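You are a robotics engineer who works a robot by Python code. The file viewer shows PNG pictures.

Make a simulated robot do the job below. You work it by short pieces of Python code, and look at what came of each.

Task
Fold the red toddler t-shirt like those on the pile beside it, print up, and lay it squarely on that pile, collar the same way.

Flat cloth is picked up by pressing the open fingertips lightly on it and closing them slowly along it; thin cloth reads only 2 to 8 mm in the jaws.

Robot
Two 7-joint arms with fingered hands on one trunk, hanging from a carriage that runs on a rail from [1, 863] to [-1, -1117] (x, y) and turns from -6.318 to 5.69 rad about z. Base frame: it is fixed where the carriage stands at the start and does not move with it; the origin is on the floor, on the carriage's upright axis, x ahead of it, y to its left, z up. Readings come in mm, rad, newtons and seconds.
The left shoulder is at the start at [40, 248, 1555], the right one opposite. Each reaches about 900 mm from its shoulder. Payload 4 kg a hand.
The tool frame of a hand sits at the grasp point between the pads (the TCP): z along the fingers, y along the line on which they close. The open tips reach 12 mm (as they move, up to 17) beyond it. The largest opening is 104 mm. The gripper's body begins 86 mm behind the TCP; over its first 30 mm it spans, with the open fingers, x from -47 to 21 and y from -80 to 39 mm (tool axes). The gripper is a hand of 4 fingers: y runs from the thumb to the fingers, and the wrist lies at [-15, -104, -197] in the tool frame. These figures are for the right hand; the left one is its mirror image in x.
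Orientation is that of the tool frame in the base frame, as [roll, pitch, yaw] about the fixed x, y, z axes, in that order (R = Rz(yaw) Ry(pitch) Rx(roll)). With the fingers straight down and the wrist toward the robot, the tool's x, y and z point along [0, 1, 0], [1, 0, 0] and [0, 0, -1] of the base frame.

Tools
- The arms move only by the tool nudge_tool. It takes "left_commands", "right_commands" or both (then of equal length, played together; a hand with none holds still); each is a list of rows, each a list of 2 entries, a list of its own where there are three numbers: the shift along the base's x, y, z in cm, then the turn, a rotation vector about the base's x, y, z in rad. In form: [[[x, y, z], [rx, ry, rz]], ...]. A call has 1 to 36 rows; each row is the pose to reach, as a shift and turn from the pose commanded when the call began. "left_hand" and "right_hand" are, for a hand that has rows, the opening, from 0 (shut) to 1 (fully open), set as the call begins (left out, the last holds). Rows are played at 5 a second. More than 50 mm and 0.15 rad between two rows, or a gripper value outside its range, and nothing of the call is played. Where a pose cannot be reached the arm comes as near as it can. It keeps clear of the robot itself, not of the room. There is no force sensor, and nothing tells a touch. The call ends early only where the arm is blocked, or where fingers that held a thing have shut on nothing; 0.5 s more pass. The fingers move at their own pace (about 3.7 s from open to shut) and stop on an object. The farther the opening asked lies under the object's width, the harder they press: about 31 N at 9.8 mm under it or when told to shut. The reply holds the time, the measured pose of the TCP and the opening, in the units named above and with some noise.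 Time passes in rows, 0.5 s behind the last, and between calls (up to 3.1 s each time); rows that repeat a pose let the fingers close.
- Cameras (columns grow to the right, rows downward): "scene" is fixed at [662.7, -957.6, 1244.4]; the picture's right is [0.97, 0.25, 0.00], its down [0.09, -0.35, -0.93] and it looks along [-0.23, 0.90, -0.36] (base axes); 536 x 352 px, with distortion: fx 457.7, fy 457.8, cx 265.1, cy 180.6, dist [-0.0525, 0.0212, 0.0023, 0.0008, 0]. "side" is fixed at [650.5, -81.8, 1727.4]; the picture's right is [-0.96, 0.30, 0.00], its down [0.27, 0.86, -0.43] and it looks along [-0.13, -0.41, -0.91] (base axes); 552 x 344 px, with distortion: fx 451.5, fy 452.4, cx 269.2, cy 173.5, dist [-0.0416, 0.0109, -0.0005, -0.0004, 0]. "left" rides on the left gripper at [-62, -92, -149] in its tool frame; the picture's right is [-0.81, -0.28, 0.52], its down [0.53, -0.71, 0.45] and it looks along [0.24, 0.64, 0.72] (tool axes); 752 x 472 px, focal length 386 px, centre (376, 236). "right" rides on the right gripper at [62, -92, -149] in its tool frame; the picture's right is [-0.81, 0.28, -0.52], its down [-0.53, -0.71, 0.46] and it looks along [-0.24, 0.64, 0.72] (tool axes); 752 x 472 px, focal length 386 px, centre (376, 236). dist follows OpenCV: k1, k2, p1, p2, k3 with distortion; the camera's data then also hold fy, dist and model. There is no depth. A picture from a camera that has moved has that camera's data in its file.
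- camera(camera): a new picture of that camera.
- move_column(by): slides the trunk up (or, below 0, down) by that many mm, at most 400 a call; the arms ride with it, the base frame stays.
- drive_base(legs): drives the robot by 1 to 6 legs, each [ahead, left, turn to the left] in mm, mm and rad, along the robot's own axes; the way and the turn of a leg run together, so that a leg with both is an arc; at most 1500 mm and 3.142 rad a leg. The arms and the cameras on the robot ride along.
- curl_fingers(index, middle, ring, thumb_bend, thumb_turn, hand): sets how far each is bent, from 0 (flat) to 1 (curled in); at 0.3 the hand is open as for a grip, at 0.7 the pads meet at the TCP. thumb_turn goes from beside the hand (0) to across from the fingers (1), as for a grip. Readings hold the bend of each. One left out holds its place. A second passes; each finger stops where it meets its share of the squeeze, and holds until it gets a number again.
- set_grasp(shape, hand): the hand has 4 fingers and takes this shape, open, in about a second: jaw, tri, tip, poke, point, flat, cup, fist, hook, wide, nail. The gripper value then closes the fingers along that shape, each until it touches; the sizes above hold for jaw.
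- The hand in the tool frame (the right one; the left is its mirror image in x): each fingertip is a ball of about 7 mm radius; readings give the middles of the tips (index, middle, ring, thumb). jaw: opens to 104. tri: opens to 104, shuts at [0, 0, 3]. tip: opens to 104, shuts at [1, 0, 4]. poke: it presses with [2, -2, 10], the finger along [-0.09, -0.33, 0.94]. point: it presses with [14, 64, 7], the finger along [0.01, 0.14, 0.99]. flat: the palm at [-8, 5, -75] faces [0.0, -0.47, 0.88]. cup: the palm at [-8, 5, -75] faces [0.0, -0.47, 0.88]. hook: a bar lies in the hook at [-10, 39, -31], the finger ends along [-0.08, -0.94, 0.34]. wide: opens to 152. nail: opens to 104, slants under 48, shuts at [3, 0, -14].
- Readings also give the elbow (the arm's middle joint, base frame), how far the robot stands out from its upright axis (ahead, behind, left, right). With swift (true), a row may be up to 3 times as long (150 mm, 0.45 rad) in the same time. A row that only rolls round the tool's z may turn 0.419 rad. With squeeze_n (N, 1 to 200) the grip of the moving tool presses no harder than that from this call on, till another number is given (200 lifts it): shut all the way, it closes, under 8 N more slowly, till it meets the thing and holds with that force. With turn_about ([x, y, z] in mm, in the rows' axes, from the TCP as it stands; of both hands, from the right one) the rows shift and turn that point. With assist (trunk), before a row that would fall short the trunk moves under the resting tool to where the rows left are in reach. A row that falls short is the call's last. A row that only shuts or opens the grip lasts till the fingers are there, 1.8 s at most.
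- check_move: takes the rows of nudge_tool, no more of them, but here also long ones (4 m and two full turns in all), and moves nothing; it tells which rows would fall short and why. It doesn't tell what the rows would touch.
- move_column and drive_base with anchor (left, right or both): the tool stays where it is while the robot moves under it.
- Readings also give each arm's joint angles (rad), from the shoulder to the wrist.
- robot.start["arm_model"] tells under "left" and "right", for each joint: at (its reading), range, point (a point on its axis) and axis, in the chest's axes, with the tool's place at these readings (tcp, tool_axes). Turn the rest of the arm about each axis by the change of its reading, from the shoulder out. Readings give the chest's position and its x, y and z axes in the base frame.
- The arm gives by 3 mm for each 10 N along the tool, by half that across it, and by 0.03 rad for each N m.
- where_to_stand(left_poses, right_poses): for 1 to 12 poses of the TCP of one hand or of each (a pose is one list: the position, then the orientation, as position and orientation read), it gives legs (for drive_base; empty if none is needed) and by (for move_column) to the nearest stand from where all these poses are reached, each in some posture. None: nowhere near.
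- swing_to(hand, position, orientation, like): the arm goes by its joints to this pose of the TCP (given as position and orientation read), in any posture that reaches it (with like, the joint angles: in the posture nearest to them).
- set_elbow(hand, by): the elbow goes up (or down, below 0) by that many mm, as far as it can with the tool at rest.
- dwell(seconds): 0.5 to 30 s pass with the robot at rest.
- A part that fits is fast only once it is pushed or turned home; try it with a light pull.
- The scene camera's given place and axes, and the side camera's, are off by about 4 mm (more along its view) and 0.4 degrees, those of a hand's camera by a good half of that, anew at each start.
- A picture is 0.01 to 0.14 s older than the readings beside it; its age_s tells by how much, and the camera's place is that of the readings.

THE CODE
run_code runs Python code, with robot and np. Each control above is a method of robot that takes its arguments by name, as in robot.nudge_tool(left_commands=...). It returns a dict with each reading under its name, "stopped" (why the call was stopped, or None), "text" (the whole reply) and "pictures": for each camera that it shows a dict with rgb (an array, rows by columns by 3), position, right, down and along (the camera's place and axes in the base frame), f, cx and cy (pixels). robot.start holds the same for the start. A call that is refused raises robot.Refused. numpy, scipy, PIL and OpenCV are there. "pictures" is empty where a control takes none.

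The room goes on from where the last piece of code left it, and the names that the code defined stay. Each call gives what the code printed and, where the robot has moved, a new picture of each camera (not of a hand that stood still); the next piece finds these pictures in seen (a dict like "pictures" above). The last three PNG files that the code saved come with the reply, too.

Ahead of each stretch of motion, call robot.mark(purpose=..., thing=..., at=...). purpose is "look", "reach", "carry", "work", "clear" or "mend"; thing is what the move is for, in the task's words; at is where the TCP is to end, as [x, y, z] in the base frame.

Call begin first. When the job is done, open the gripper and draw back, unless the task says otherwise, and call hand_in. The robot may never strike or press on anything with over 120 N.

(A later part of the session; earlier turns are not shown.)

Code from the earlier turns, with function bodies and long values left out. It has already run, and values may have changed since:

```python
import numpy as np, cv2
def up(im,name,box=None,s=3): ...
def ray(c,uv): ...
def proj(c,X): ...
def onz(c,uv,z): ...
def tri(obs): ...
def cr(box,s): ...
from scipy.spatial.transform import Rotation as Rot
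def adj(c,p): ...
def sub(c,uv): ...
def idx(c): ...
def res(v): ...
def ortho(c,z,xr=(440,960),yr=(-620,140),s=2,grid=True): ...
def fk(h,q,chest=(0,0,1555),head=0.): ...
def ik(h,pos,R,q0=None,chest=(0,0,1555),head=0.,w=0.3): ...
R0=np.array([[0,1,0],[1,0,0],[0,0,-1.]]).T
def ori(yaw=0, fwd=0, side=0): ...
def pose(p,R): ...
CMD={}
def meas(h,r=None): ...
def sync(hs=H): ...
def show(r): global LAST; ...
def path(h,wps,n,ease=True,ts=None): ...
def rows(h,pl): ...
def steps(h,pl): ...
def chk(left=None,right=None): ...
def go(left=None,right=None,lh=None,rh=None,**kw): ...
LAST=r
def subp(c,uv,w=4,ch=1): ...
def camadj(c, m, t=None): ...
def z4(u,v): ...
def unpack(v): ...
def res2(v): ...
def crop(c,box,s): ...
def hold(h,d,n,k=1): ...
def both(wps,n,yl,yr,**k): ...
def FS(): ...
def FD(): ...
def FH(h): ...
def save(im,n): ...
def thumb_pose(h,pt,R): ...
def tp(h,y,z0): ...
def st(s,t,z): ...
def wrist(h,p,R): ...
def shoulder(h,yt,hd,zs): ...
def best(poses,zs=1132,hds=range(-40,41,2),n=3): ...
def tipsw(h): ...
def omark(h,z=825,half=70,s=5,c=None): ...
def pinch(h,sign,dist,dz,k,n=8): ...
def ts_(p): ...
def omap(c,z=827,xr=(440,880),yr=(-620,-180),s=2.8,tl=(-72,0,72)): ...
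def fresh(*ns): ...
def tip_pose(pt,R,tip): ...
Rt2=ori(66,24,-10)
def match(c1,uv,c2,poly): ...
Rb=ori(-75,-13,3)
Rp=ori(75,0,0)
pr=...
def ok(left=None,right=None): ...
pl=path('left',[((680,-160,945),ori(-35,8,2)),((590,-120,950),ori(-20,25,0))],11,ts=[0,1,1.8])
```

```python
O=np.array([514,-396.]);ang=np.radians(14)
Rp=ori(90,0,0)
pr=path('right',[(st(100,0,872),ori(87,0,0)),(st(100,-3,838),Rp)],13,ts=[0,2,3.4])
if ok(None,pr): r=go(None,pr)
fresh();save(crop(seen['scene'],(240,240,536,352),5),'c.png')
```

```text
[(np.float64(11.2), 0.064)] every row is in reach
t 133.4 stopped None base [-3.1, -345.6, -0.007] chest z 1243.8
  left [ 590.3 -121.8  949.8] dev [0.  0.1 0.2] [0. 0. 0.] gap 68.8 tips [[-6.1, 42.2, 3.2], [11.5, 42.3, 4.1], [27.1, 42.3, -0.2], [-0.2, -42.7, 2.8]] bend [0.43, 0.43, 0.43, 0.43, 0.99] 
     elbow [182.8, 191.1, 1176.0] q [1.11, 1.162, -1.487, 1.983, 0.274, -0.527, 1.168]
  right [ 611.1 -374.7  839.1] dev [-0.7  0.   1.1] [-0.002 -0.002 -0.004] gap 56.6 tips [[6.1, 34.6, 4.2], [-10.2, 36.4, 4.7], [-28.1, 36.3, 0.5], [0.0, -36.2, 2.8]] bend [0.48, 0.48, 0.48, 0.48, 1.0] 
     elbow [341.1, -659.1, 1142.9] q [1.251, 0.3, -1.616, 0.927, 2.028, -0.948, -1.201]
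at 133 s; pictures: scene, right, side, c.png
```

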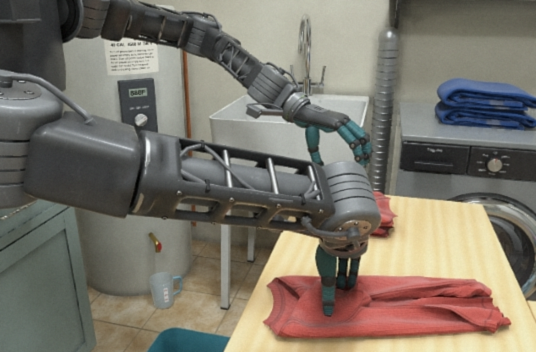

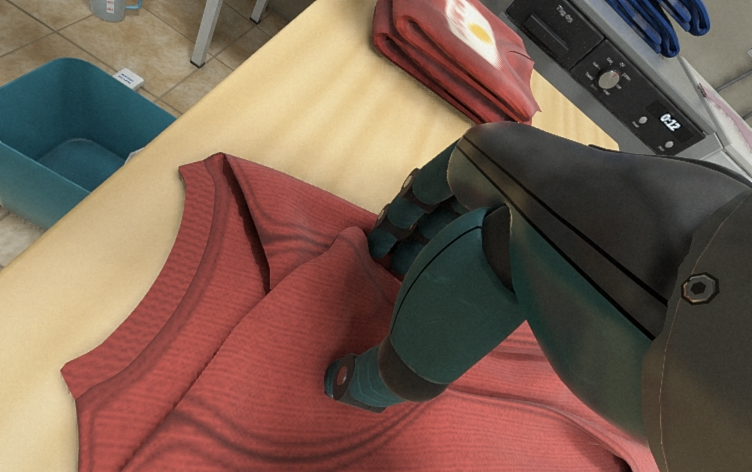

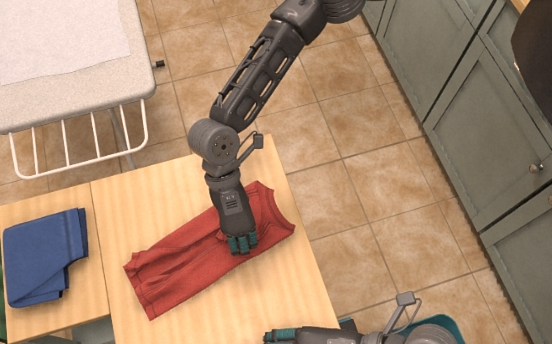

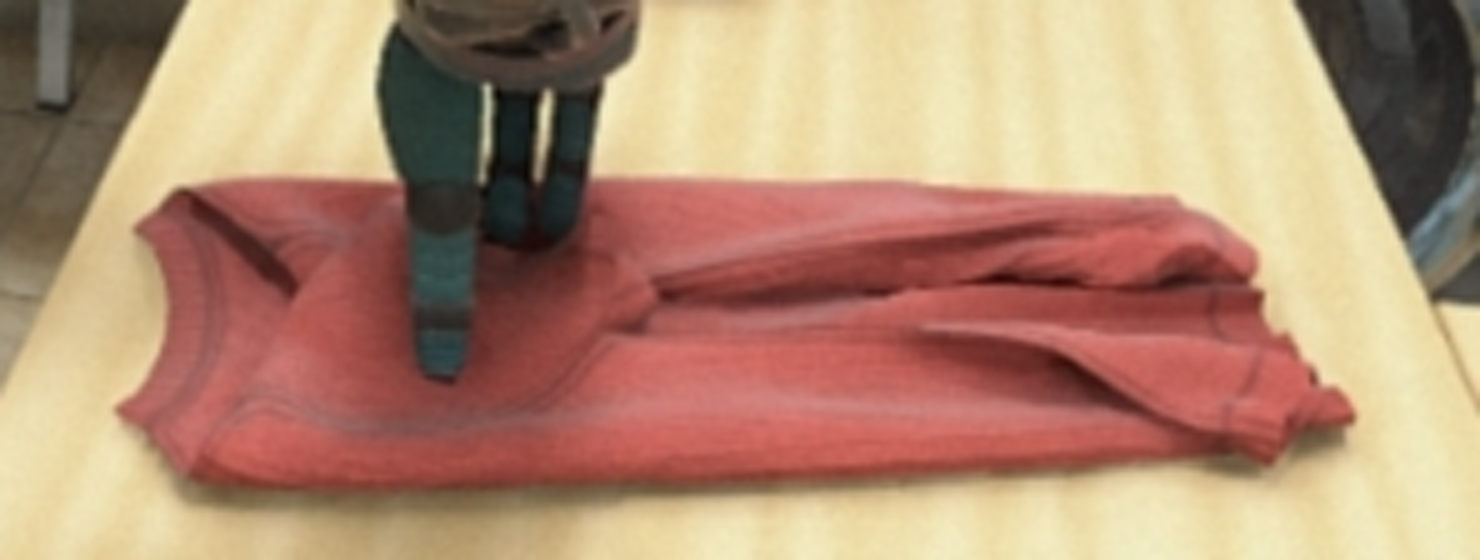

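```python
robot.mark(purpose='work',thing='red t-shirt: slide its collar end over the table edge',at=[527,-344,834])
p0=CMD['right'][0]
pr=path('right',[(p0+[0,0,-3.8],Rp),((527,-344,834.2),ori(78,0,0))],15,ts=[0,1,6])
if ok(None,pr): r=go(None,pr)
fresh();save(crop(seen['scene'],(200,240,496,352),5),'c.png');save(ortho(FD(),830,(400,840),(-500,-180),3),'a.png')
```

```text
[(np.float64(11.4), 0.021)] every row is in reach
t 136.8 stopped None base [-3.1, -345.6, -0.007] chest z 1243.8
  left [ 590.6 -121.6  950.2] dev [0.3 0.3 0.6] [0. 0. 0.] gap 68.8 tips [[-6.1, 42.2, 3.2], [11.5, 42.3, 4.1], [27.1, 42.3, -0.2], [-0.2, -42.7, 2.8]] bend [0.43, 0.43, 0.43, 0.43, 0.99] 
     elbow [182.8, 191.1, 1176.0] q [1.11, 1.162, -1.487, 1.983, 0.276, -0.527, 1.168]
  right [ 529.  -344.5  837.4] dev [ 2.  -0.5  3.2] [-0.005 -0.006  0.004] gap 40.3 tips [[5.6, 26.1, 3.5], [-11.5, 25.2, 3.0], [-28.0, 21.1, 1.5], [-1.7, -26.9, 1.8]] bend [0.55, 0.56, 0.59, 0.53, 1.0] 
     elbow [330.9, -714.2, 1169.0] q [1.347, 0.476, -1.831, 1.464, 1.731, -0.6, -0.541]
at 137 s; pictures: scene, right, side, c.png, a.png
```

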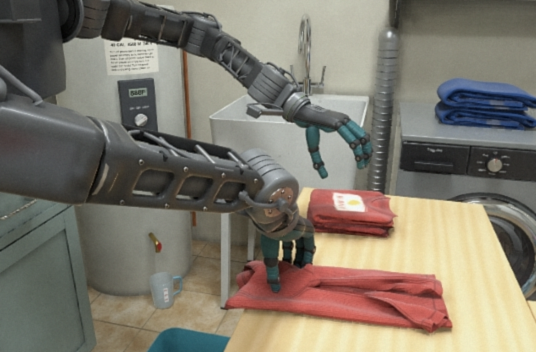

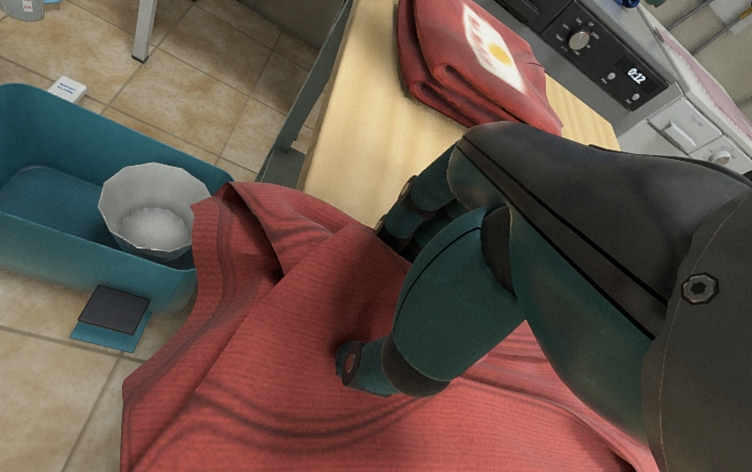

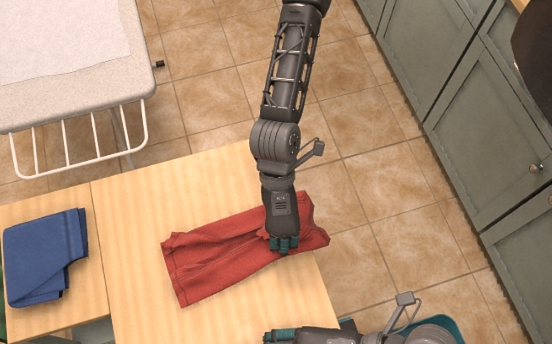

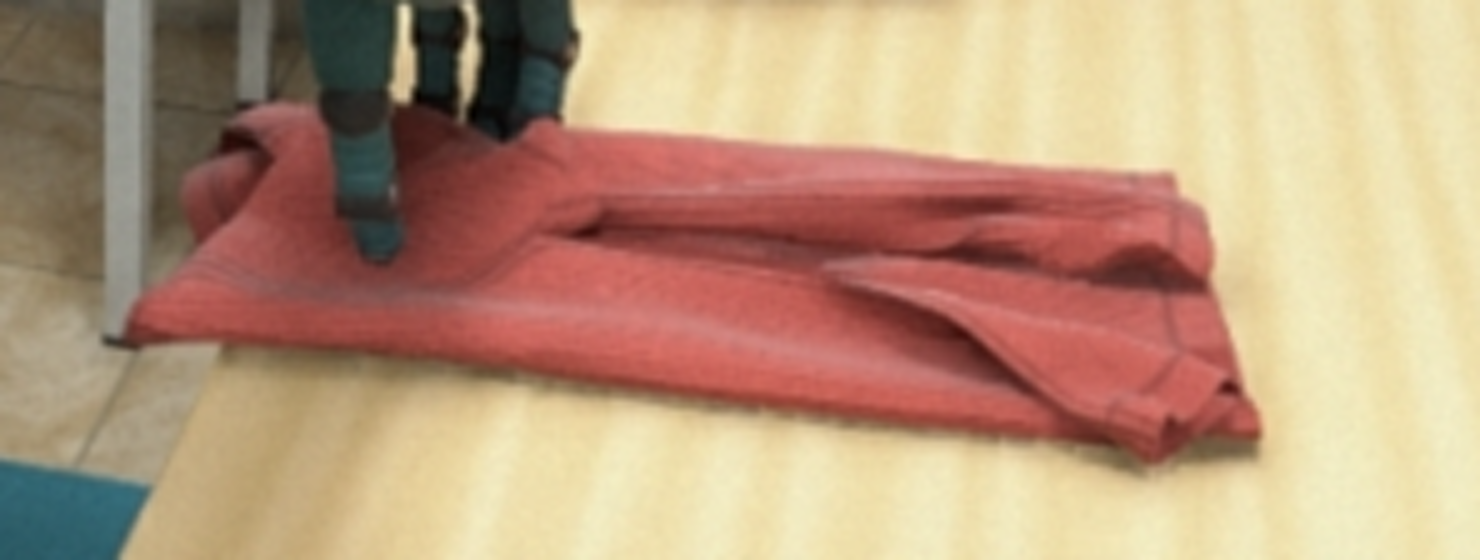

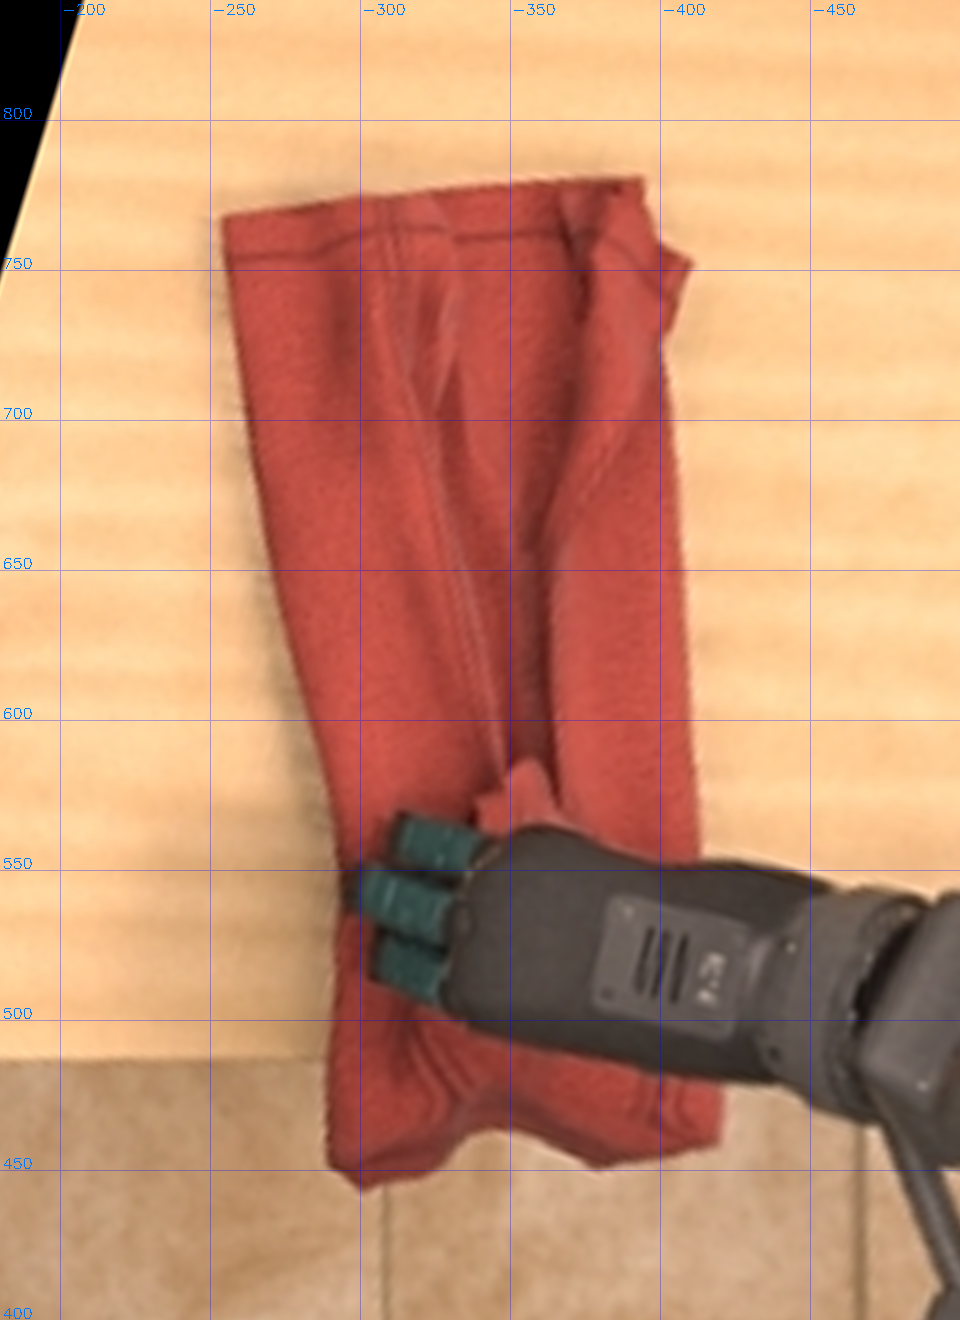

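```python
pr=path('right',[((516,-343,835),ori(77,0,0))],6)
r=go(None,pr,None,0.58)
fresh();save(crop(seen['scene'],(200,240,496,352),5),'c.png');save(ortho(FD(),830,(400,840),(-500,-180),3),'a.png')
```

```text
t 138.6 stopped None base [-3.1, -345.6, -0.007] chest z 1243.7
  left [ 590.4 -121.7  950.1] dev [0.1 0.2 0.5] [0. 0. 0.] gap 68.8 tips [[-6.1, 42.2, 3.2], [11.5, 42.3, 4.1], [27.1, 42.3, -0.2], [-0.2, -42.7, 2.8]] bend [0.43, 0.43, 0.43, 0.43, 0.99] 
     elbow [182.8, 191.1, 1176.0] q [1.11, 1.164, -1.487, 1.983, 0.276, -0.527, 1.168]
  right [ 517.5 -343.4  837.2] dev [ 1.5 -0.4  2.2] [-0.002 -0.005 -0.004] gap 58.9 tips [[6.8, 35.1, 4.2], [-9.8, 37.3, 3.9], [-27.5, 33.4, 0.9], [0.4, -36.6, 3.0]] bend [0.49, 0.47, 0.5, 0.47, 1.0] 
     elbow [330.9, -717.9, 1176.9] q [1.379, 0.489, -1.881, 1.52, 1.691, -0.553, -0.447]
at 139 s; pictures: scene, right, side, c.png, a.png
```

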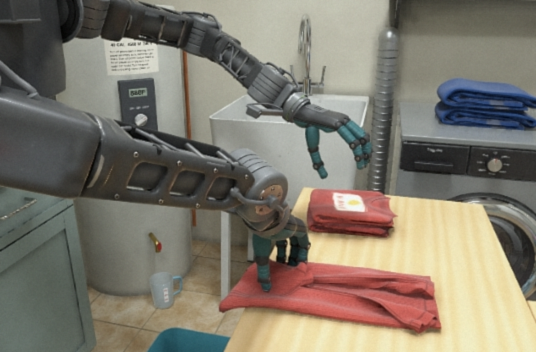

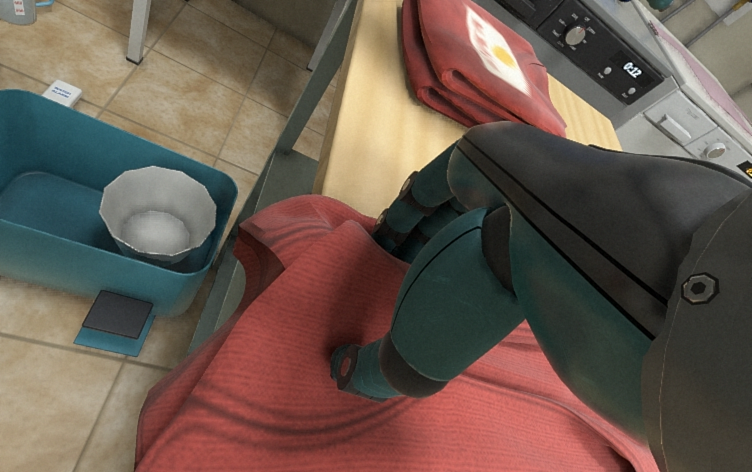

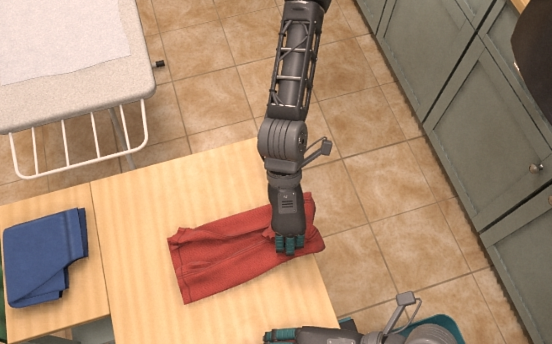

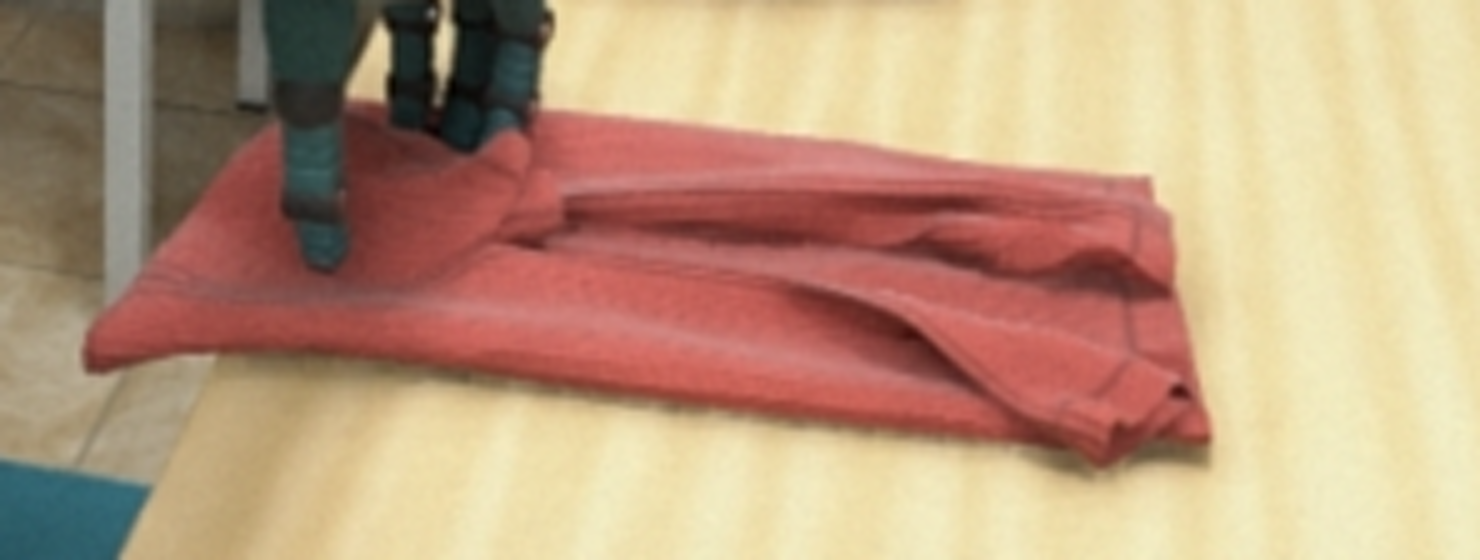

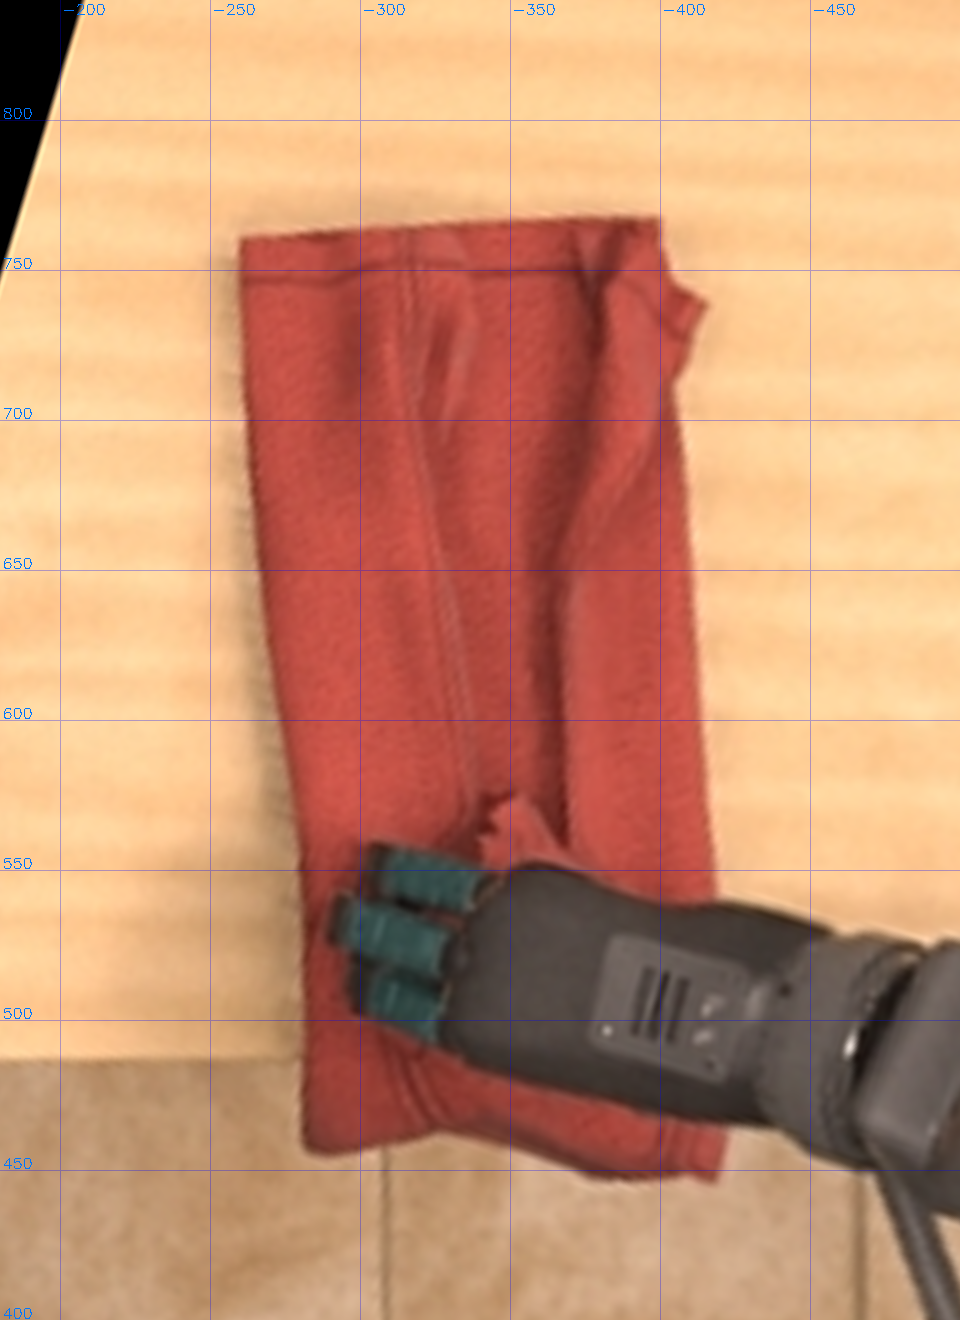

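```python
def ori2(th,side,yaw=0): return (Rot.from_euler('z',yaw,degrees=True)*Rot.from_euler('y',-th,degrees=True)*Rot.from_euler('x',side,degrees=True)).as_matrix()@R0
SP=23
def sim(h,pl,k=3):
    q=np.array(LAST[h+'_joint angles']);ch=LAST['chest position'];hd=LAST['robot x, y, heading'][2]
    for i,(p,R) in enumerate(pl):
        q,e=ik(h,p,R,q,ch,hd)
        if i%k==k-1 or i==len(pl)-1: print(h,i,p.round(),q.round(2),round(e,1),'elbow',fk(h,q,ch,hd)[2][3].round())
pl=path('left',[((470,-190,925),ori2(52,-20,-5)),((395,-280,835),ori2(78,-SP)),((392,-305,795),ori2(86,-SP))],22,ts=[0,2,3.8,4.8])
pr=path('right',[((514,-350,880),ori(72,3,0)),((430,-410,895),ori(48,40,5)),((392,-412,835),ori2(76,SP,4)),((392,-399,795),ori2(86,SP))],22,ts=[0,0.9,2.4,3.8,4.8])
ok(pl,pr);sim('left',pl);sim('right',pr)
```

```text
[(np.float64(26.2), 0.073), (np.float64(25.0), 0.154)] every row is in reach
left 2 [ 561. -134.  948.] [ 0.91  1.22 -1.37  2.09 -0.08 -0.53  1.46] 0.0 elbow [ 158.  198. 1163.]
left 5 [ 521. -155.  941.] [ 0.65  1.24 -1.27  2.18 -0.63 -0.6   1.9 ] 0.0 elbow [ 132.  201. 1142.]
left 8 [ 478. -184.  928.] [ 0.45  1.18 -1.29  2.18 -1.14 -0.8   2.26] 0.0 elbow [ 118.  193. 1111.]
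left 11 [ 434. -224.  898.] [ 0.33  1.   -1.39  2.06 -1.53 -1.04  2.35] 0.0 elbow [ 115.  161. 1056.]
left 14 [ 400. -267.  851.] [ 0.27  0.76 -1.48  1.77 -1.83 -1.28  2.41] 0.0 elbow [115. 105. 998.]
left 17 [ 393. -291.  819.] [ 0.27  0.59 -1.51  1.5  -1.97 -1.42  2.48] 0.0 elbow [121.  59. 968.]
left 20 [ 392. -303.  799.] [ 0.27  0.49 -1.52  1.33 -2.03 -1.51  2.52] 0.0 elbow [125.  29. 954.]
left 21 [ 392. -305.  795.] [ 0.27  0.46 -1.53  1.28 -2.04 -1.53  2.53] 0.0 elbow [126.  22. 952.]
right 2 [ 515. -345.  862.] [ 1.42  0.53 -1.88  1.59  1.66 -0.54 -0.36] 0.0 elbow [ 328. -731. 1191.]
right 5 [ 511. -354.  883.] [ 1.45  0.63 -1.9   1.72  1.52 -0.43 -0.16] 0.0 elbow [ 313. -761. 1199.]
right 8 [ 463. -393.  893.] [ 0.86  0.97 -1.42  2.04  0.69 -0.27  0.38] 0.0 elbow [ 197. -843. 1111.]
right 11 [ 420. -411.  891.] [-0.18  0.78 -0.58  2.13  0.19 -0.02  0.38] 0.0 elbow [  18. -807. 1000.]
right 14 [ 395. -412.  851.] [-0.46  0.37 -0.44  1.85  0.09  0.57  0.09] 0.0 elbow [ -74. -696.  956.]
right 17 [ 392. -410.  820.] [-0.4   0.2  -0.44  1.54  0.08  0.96  0.  ] 0.0 elbow [ -60. -644.  938.]
right 20 [ 392. -401.  799.] [-0.32  0.14 -0.45  1.34  0.06  1.14 -0.04] 0.0 elbow [ -38. -622.  928.]
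right 21 [ 392. -399.  795.] [-0.3   0.12 -0.45  1.3   0.05  1.18 -0.05] 0.0 elbow [ -32. -616.  927.]
at 139 s; pictures: scene, right, side
```

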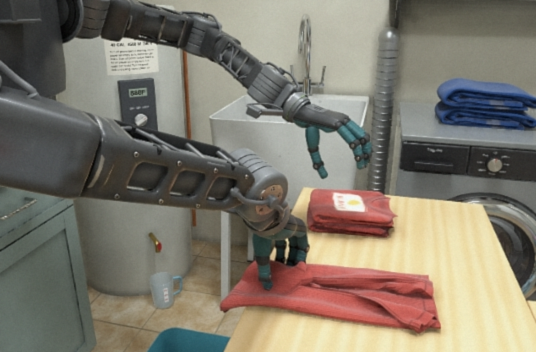

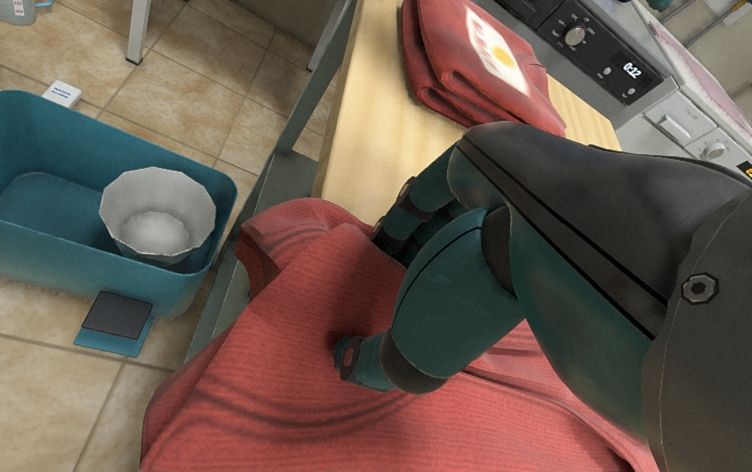

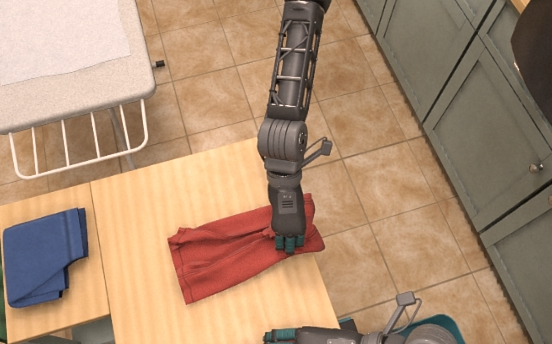

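```python
robot.mark(purpose='reach',thing='shoulders of the red t-shirt',at=[468,-352,832])
pl=path('left',[((470,-190,925),ori2(52,-20,-5)),((395,-280,835),ori2(78,-SP)),((392,-305,795),ori2(86,-SP))],25,ts=[0,2,3.8,4.8])
pr=path('right',[((514,-350,880),ori(72,3,0)),((430,-410,895),ori(48,40,5)),((392,-412,835),ori2(76,SP,4)),((392,-399,795),ori2(86,SP))],25,ts=[0,0.9,2.4,3.8,4.8])
if ok(pl,pr): r=go(pl,pr,0.8,0.8)
```

```text
[(np.float64(22.9), 0.064), (np.float64(21.9), 0.135)] every row is in reach
t 145.2 stopped None base [-3.1, -345.6, -0.007] chest z 1244.1
  left [ 391.5 -305.3  795.2] dev [-0.5 -0.3  0.2] [-0.002  0.002  0.002] gap 84.4 tips [[-6.2, 48.7, 4.3], [10.8, 49.5, 4.2], [28.1, 49.7, -0.2], [0.1, -50.5, 3.0]] bend [0.37, 0.38, 0.38, 0.38, 0.98] 
     elbow [114.1, 21.1, 948.0] q [0.23, 0.457, -1.457, 1.281, -2.094, -1.492, 2.553]
  right [ 391.5 -398.8  794.9] dev [-0.5  0.2 -0.1] [ 0.002 -0.    -0.   ] gap 82.8 tips [[6.4, 48.7, 4.0], [-11.2, 49.2, 4.4], [-27.3, 49.1, -0.4], [0.3, -50.4, 2.6]] bend [0.38, 0.38, 0.38, 0.39, 0.99] 
     elbow [-30.9, -617.9, 927.0] q [-0.302, 0.127, -0.461, 1.295, 0.068, 1.189, -0.061]
at 145 s; pictures: scene, right, left, side
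```

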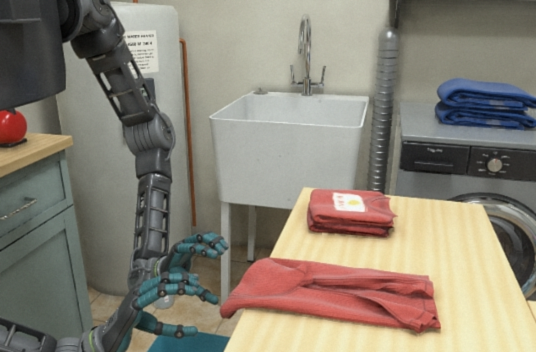

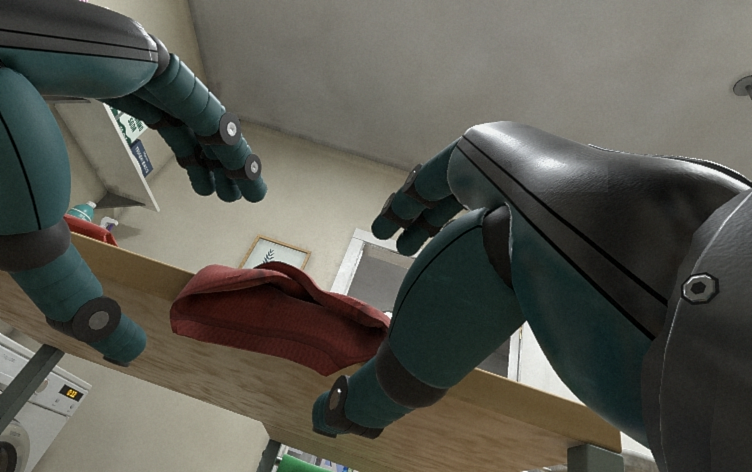

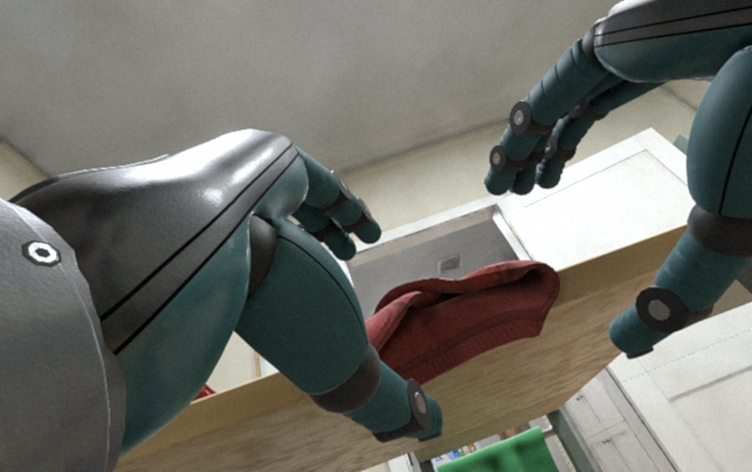

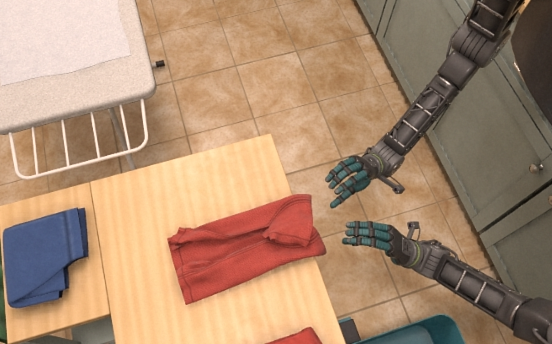

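```python
fresh('scene','side','left','right')
from PIL import Image
for n in ['left','right']:
    Image.fromarray(seen[n]['rgb']).resize((1504,944),Image.LANCZOS).save(n+'_big.png')
Image.fromarray(seen['scene']['rgb']).resize((1608,1056),Image.LANCZOS).save('scene_big.png')
print(tipsw('left'),tipsw('right'))
```

```text
[[ 396.53465337 -312.57371617  843.6805664 ]
 [ 403.09839554 -296.87401743  843.9750965 ]
 [ 405.78468666 -279.22542657  843.94222345]
 [ 390.67605068 -306.49097154  744.6316038 ]] [[ 396.06326412 -391.44564407  843.41535911]
 [ 403.31953953 -407.49292152  843.37856847]
 [ 405.1741528  -424.18875794  843.11502375]
 [ 390.27104985 -397.40550263  744.46633011]]
at 145 s; pictures: left_big.png, right_big.png, scene_big.png
```

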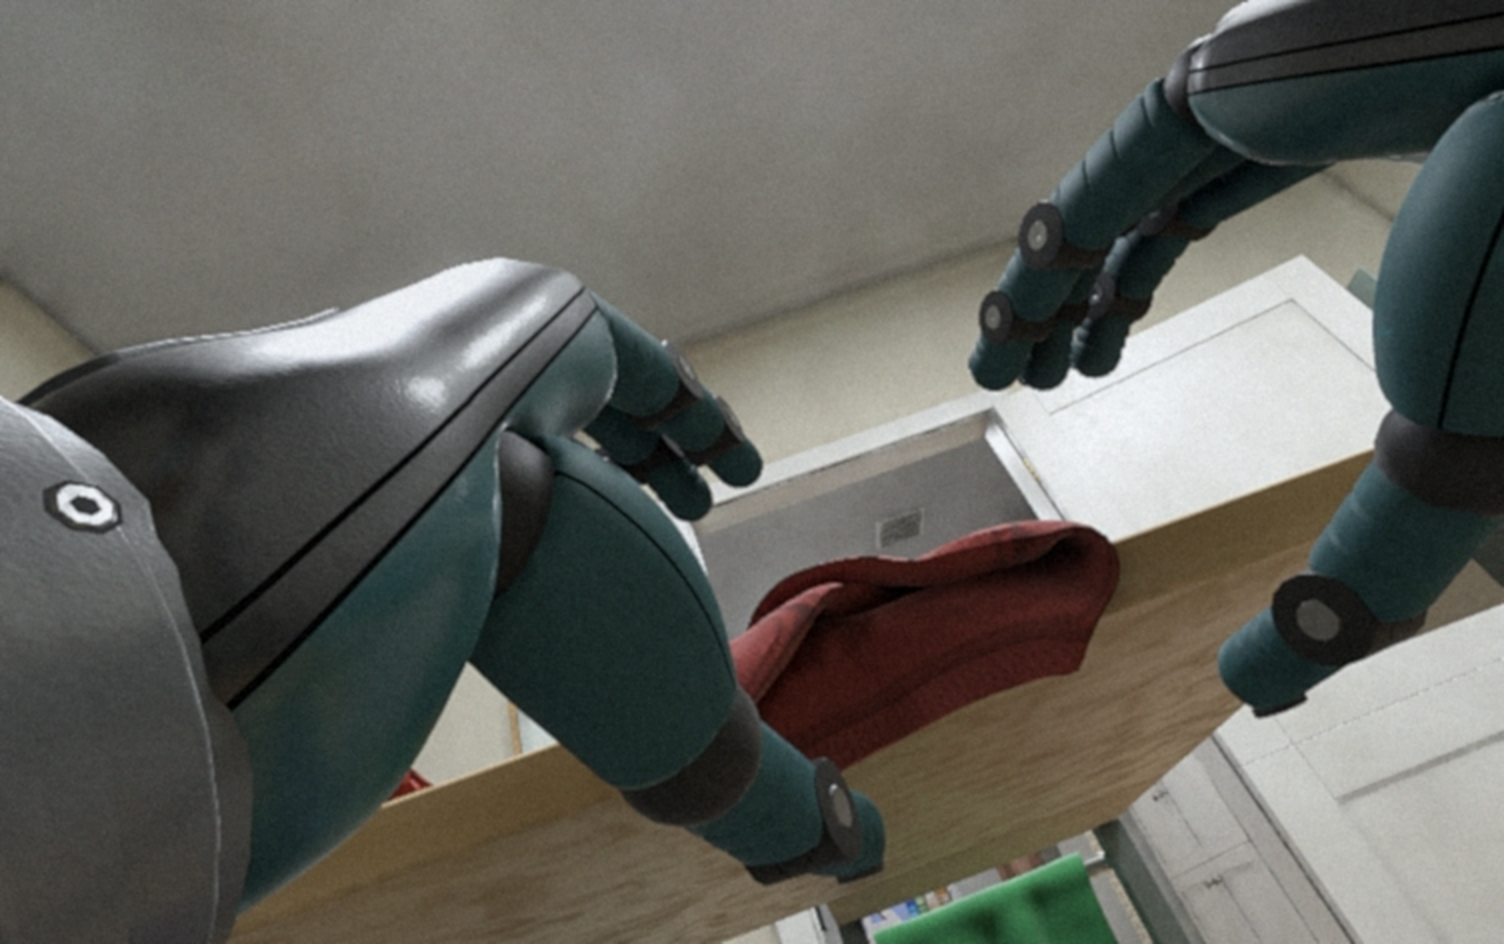

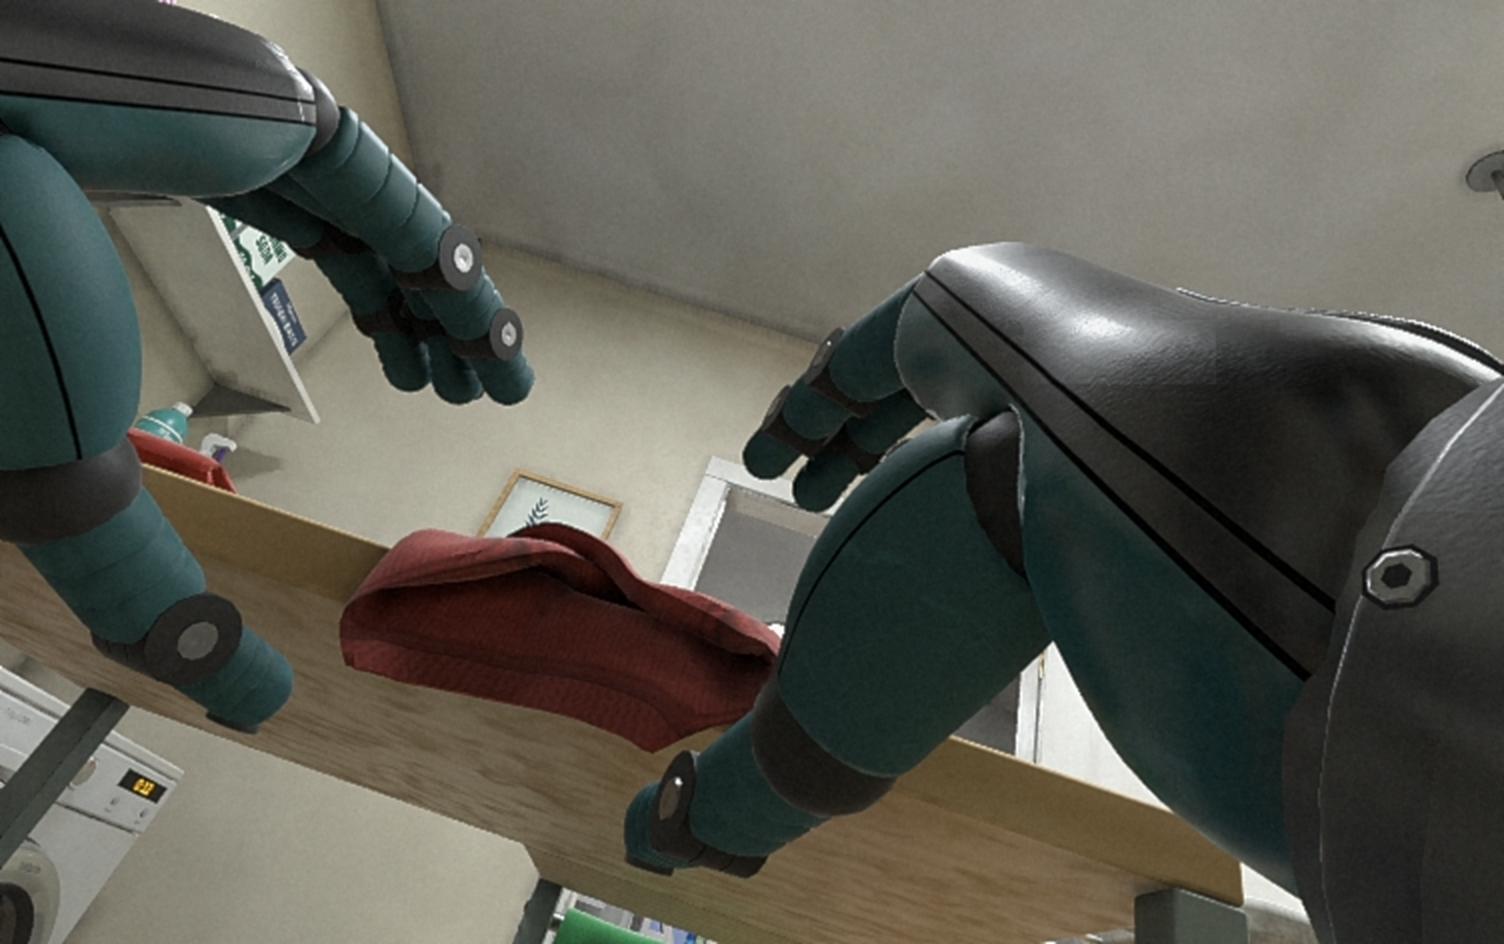

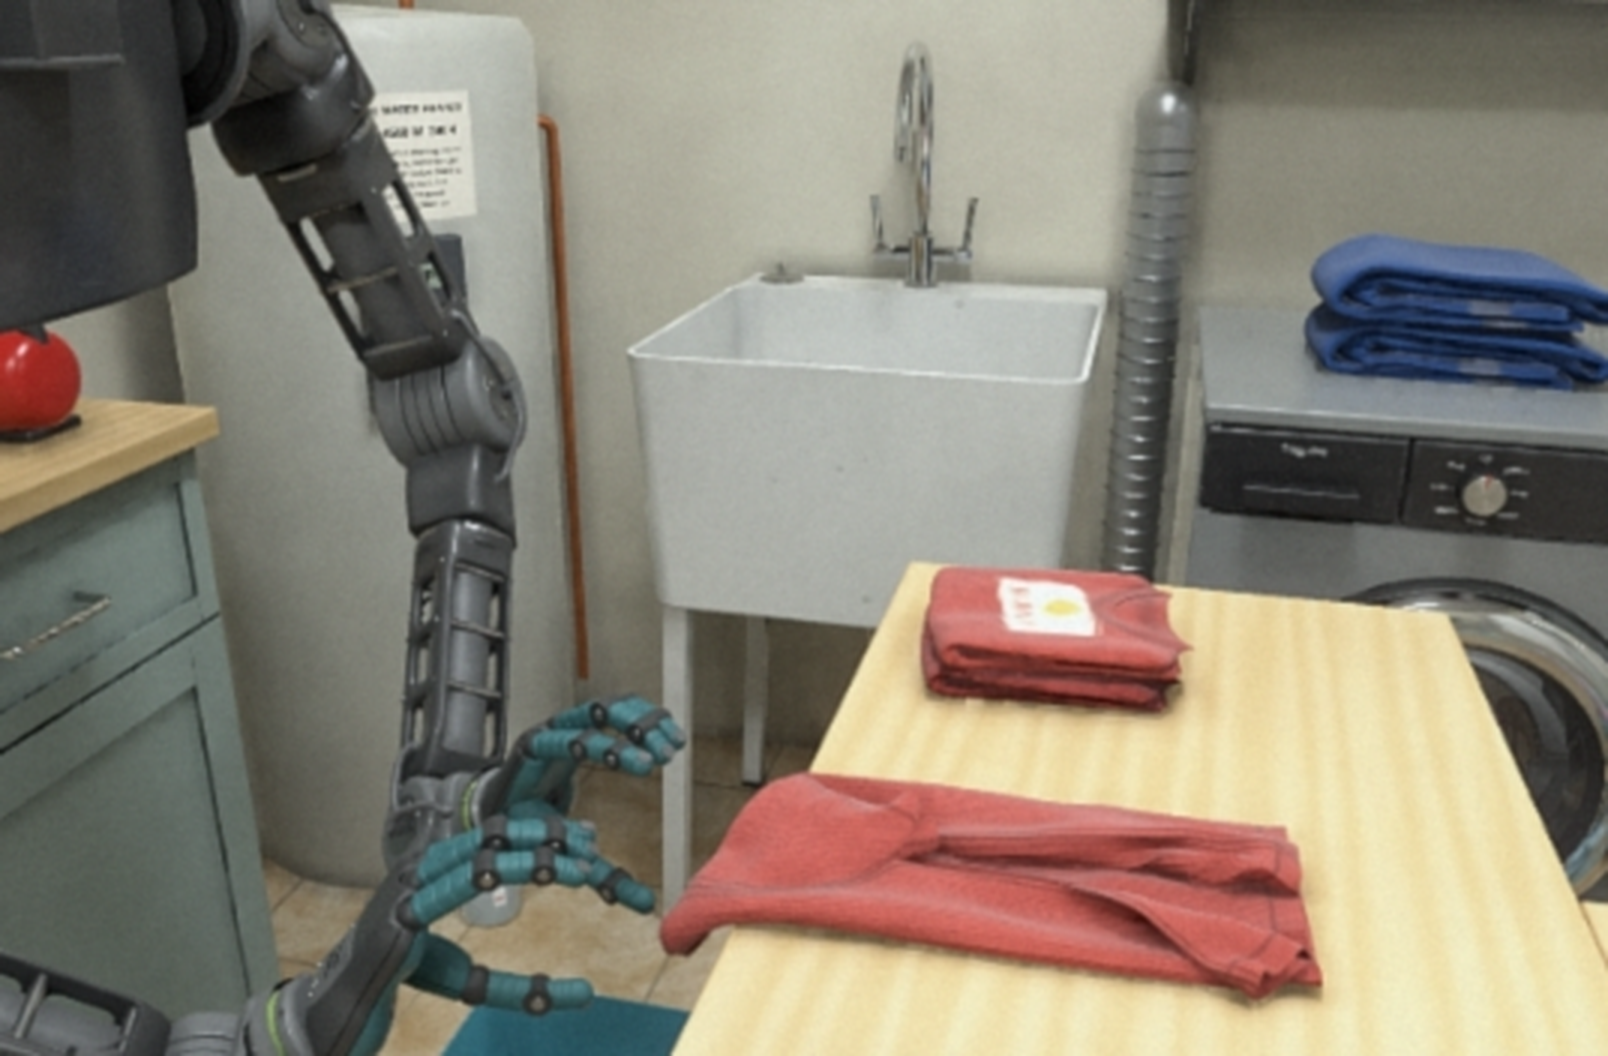

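```python
cl,crr,cs,cd=FH('left'),FH('right'),FS(),FD()
h2=lambda u,v:((u+.5)/2-.5,(v+.5)/2-.5)
h3=lambda u,v:((u+.5)/3-.5,(v+.5)/3-.5)
print('R tip',tri([(cl,h2(1082,672)),(crr,h2(655,750))]))
print('R tip3',tri([(cl,h2(1082,672)),(crr,h2(655,750)),(cs,h3(680,955))]))
print('flap cross',tri([(cl,h2(840,585)),(crr,h2(565,545))]))
print('R corner',tri([(cl,h2(1085,528)),(cs,h3(664,925))]))
o,d=ray(crr,h2(348,665))
for x in [440,450,460,470,480]: print('Ltip',(o+d*(x-o[0])/d[0]).round(), (lambda o,d:(o+d*(x-o[0])/d[0]).round())(*ray(crr,h2(348,610))))
im=cv2.resize(seen['side']['rgb'],None,fx=3,fy=3,interpolation=cv2.INTER_CUBIC);save(im,'sd.png')
print(seen['left']['position'],seen['right']['position'])
print(LAST['text'])
```

```text
R tip (array([ 448.17390657, -387.29583967,  773.8259079 ]), [1.7, 1.7])
R tip3 (array([ 446.52017712, -386.76887667,  773.82825661]), [1.3, 2.2, 1.0])
flap cross (array([ 458.9599275 , -333.78176821,  829.67881142]), [1.4, 1.4])
R corner (array([ 448.85476021, -413.9313007 ,  816.42965299]), [1.6, 1.6])
Ltip [ 440. -302.  764.] [ 440. -293.  778.]
Ltip [ 450. -297.  766.] [ 450. -288.  781.]
Ltip [ 460. -292.  769.] [ 460. -283.  784.]
Ltip [ 470. -288.  771.] [ 470. -278.  787.]
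Ltip [ 480. -283.  773.] [ 480. -272.  790.]
[ 223.  -304.5  715. ] [ 224.6 -400.5  714.1]
t: 145.2
left_position: [391.5, -305.3, 795.2]
left_orientation: [1.636, 0.03, 1.172]
left_finger_gap: 84.4
left_shape: jaw
left_bend: [0.37, 0.38, 0.38, 0.38, 0.98]
left_fingertips: [[-6.2, 48.7, 4.3], [10.8, 49.5, 4.2], [28.1, 49.7, -0.2], [0.1, -50.5, 3.0]]
left_joint angles: [0.23, 0.457, -1.457, 1.281, -2.094, -1.492, 2.553]
left_elbow: [114.1, 21.1, 948.0]
right_position: [391.5, -398.8, 794.9]
right_orientation: [1.634, -0.029, 1.971]
right_finger_gap: 82.8
right_shape: jaw
right_bend: [0.38, 0.38, 0.38, 0.39, 0.99]
right_fingertips: [[6.4, 48.7, 4.0], [-11.2, 49.2, 4.4], [-27.3, 49.1, -0.4], [0.3, -50.4, 2.6]]
right_joint angles: [-0.302, 0.127, -0.461, 1.295, 0.068, 1.189, -0.061]
right_elbow: [-30.9, -617.9, 927.0]
left joints allow a turn about the tool's z of: [2.618, -0.698]
right joints allow a turn about the tool's z of: [1.396, -2.094]
trunk travel left (down, up): [-366.0, 397.0]
robot x, y, heading: [-3.1, -345.6, -0.007]
stands out: [420.0, 110.0, 440.0, 350.0]
chest position: [-0.3, -342.8, 1244.1]
chest axes: [[1.0, -0.0038, 0.0001], [0.0038, 1.0, 0.0001], [-0.0001, -0.0001, 1.0]]
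at 145 s; pictures: sd.png
```

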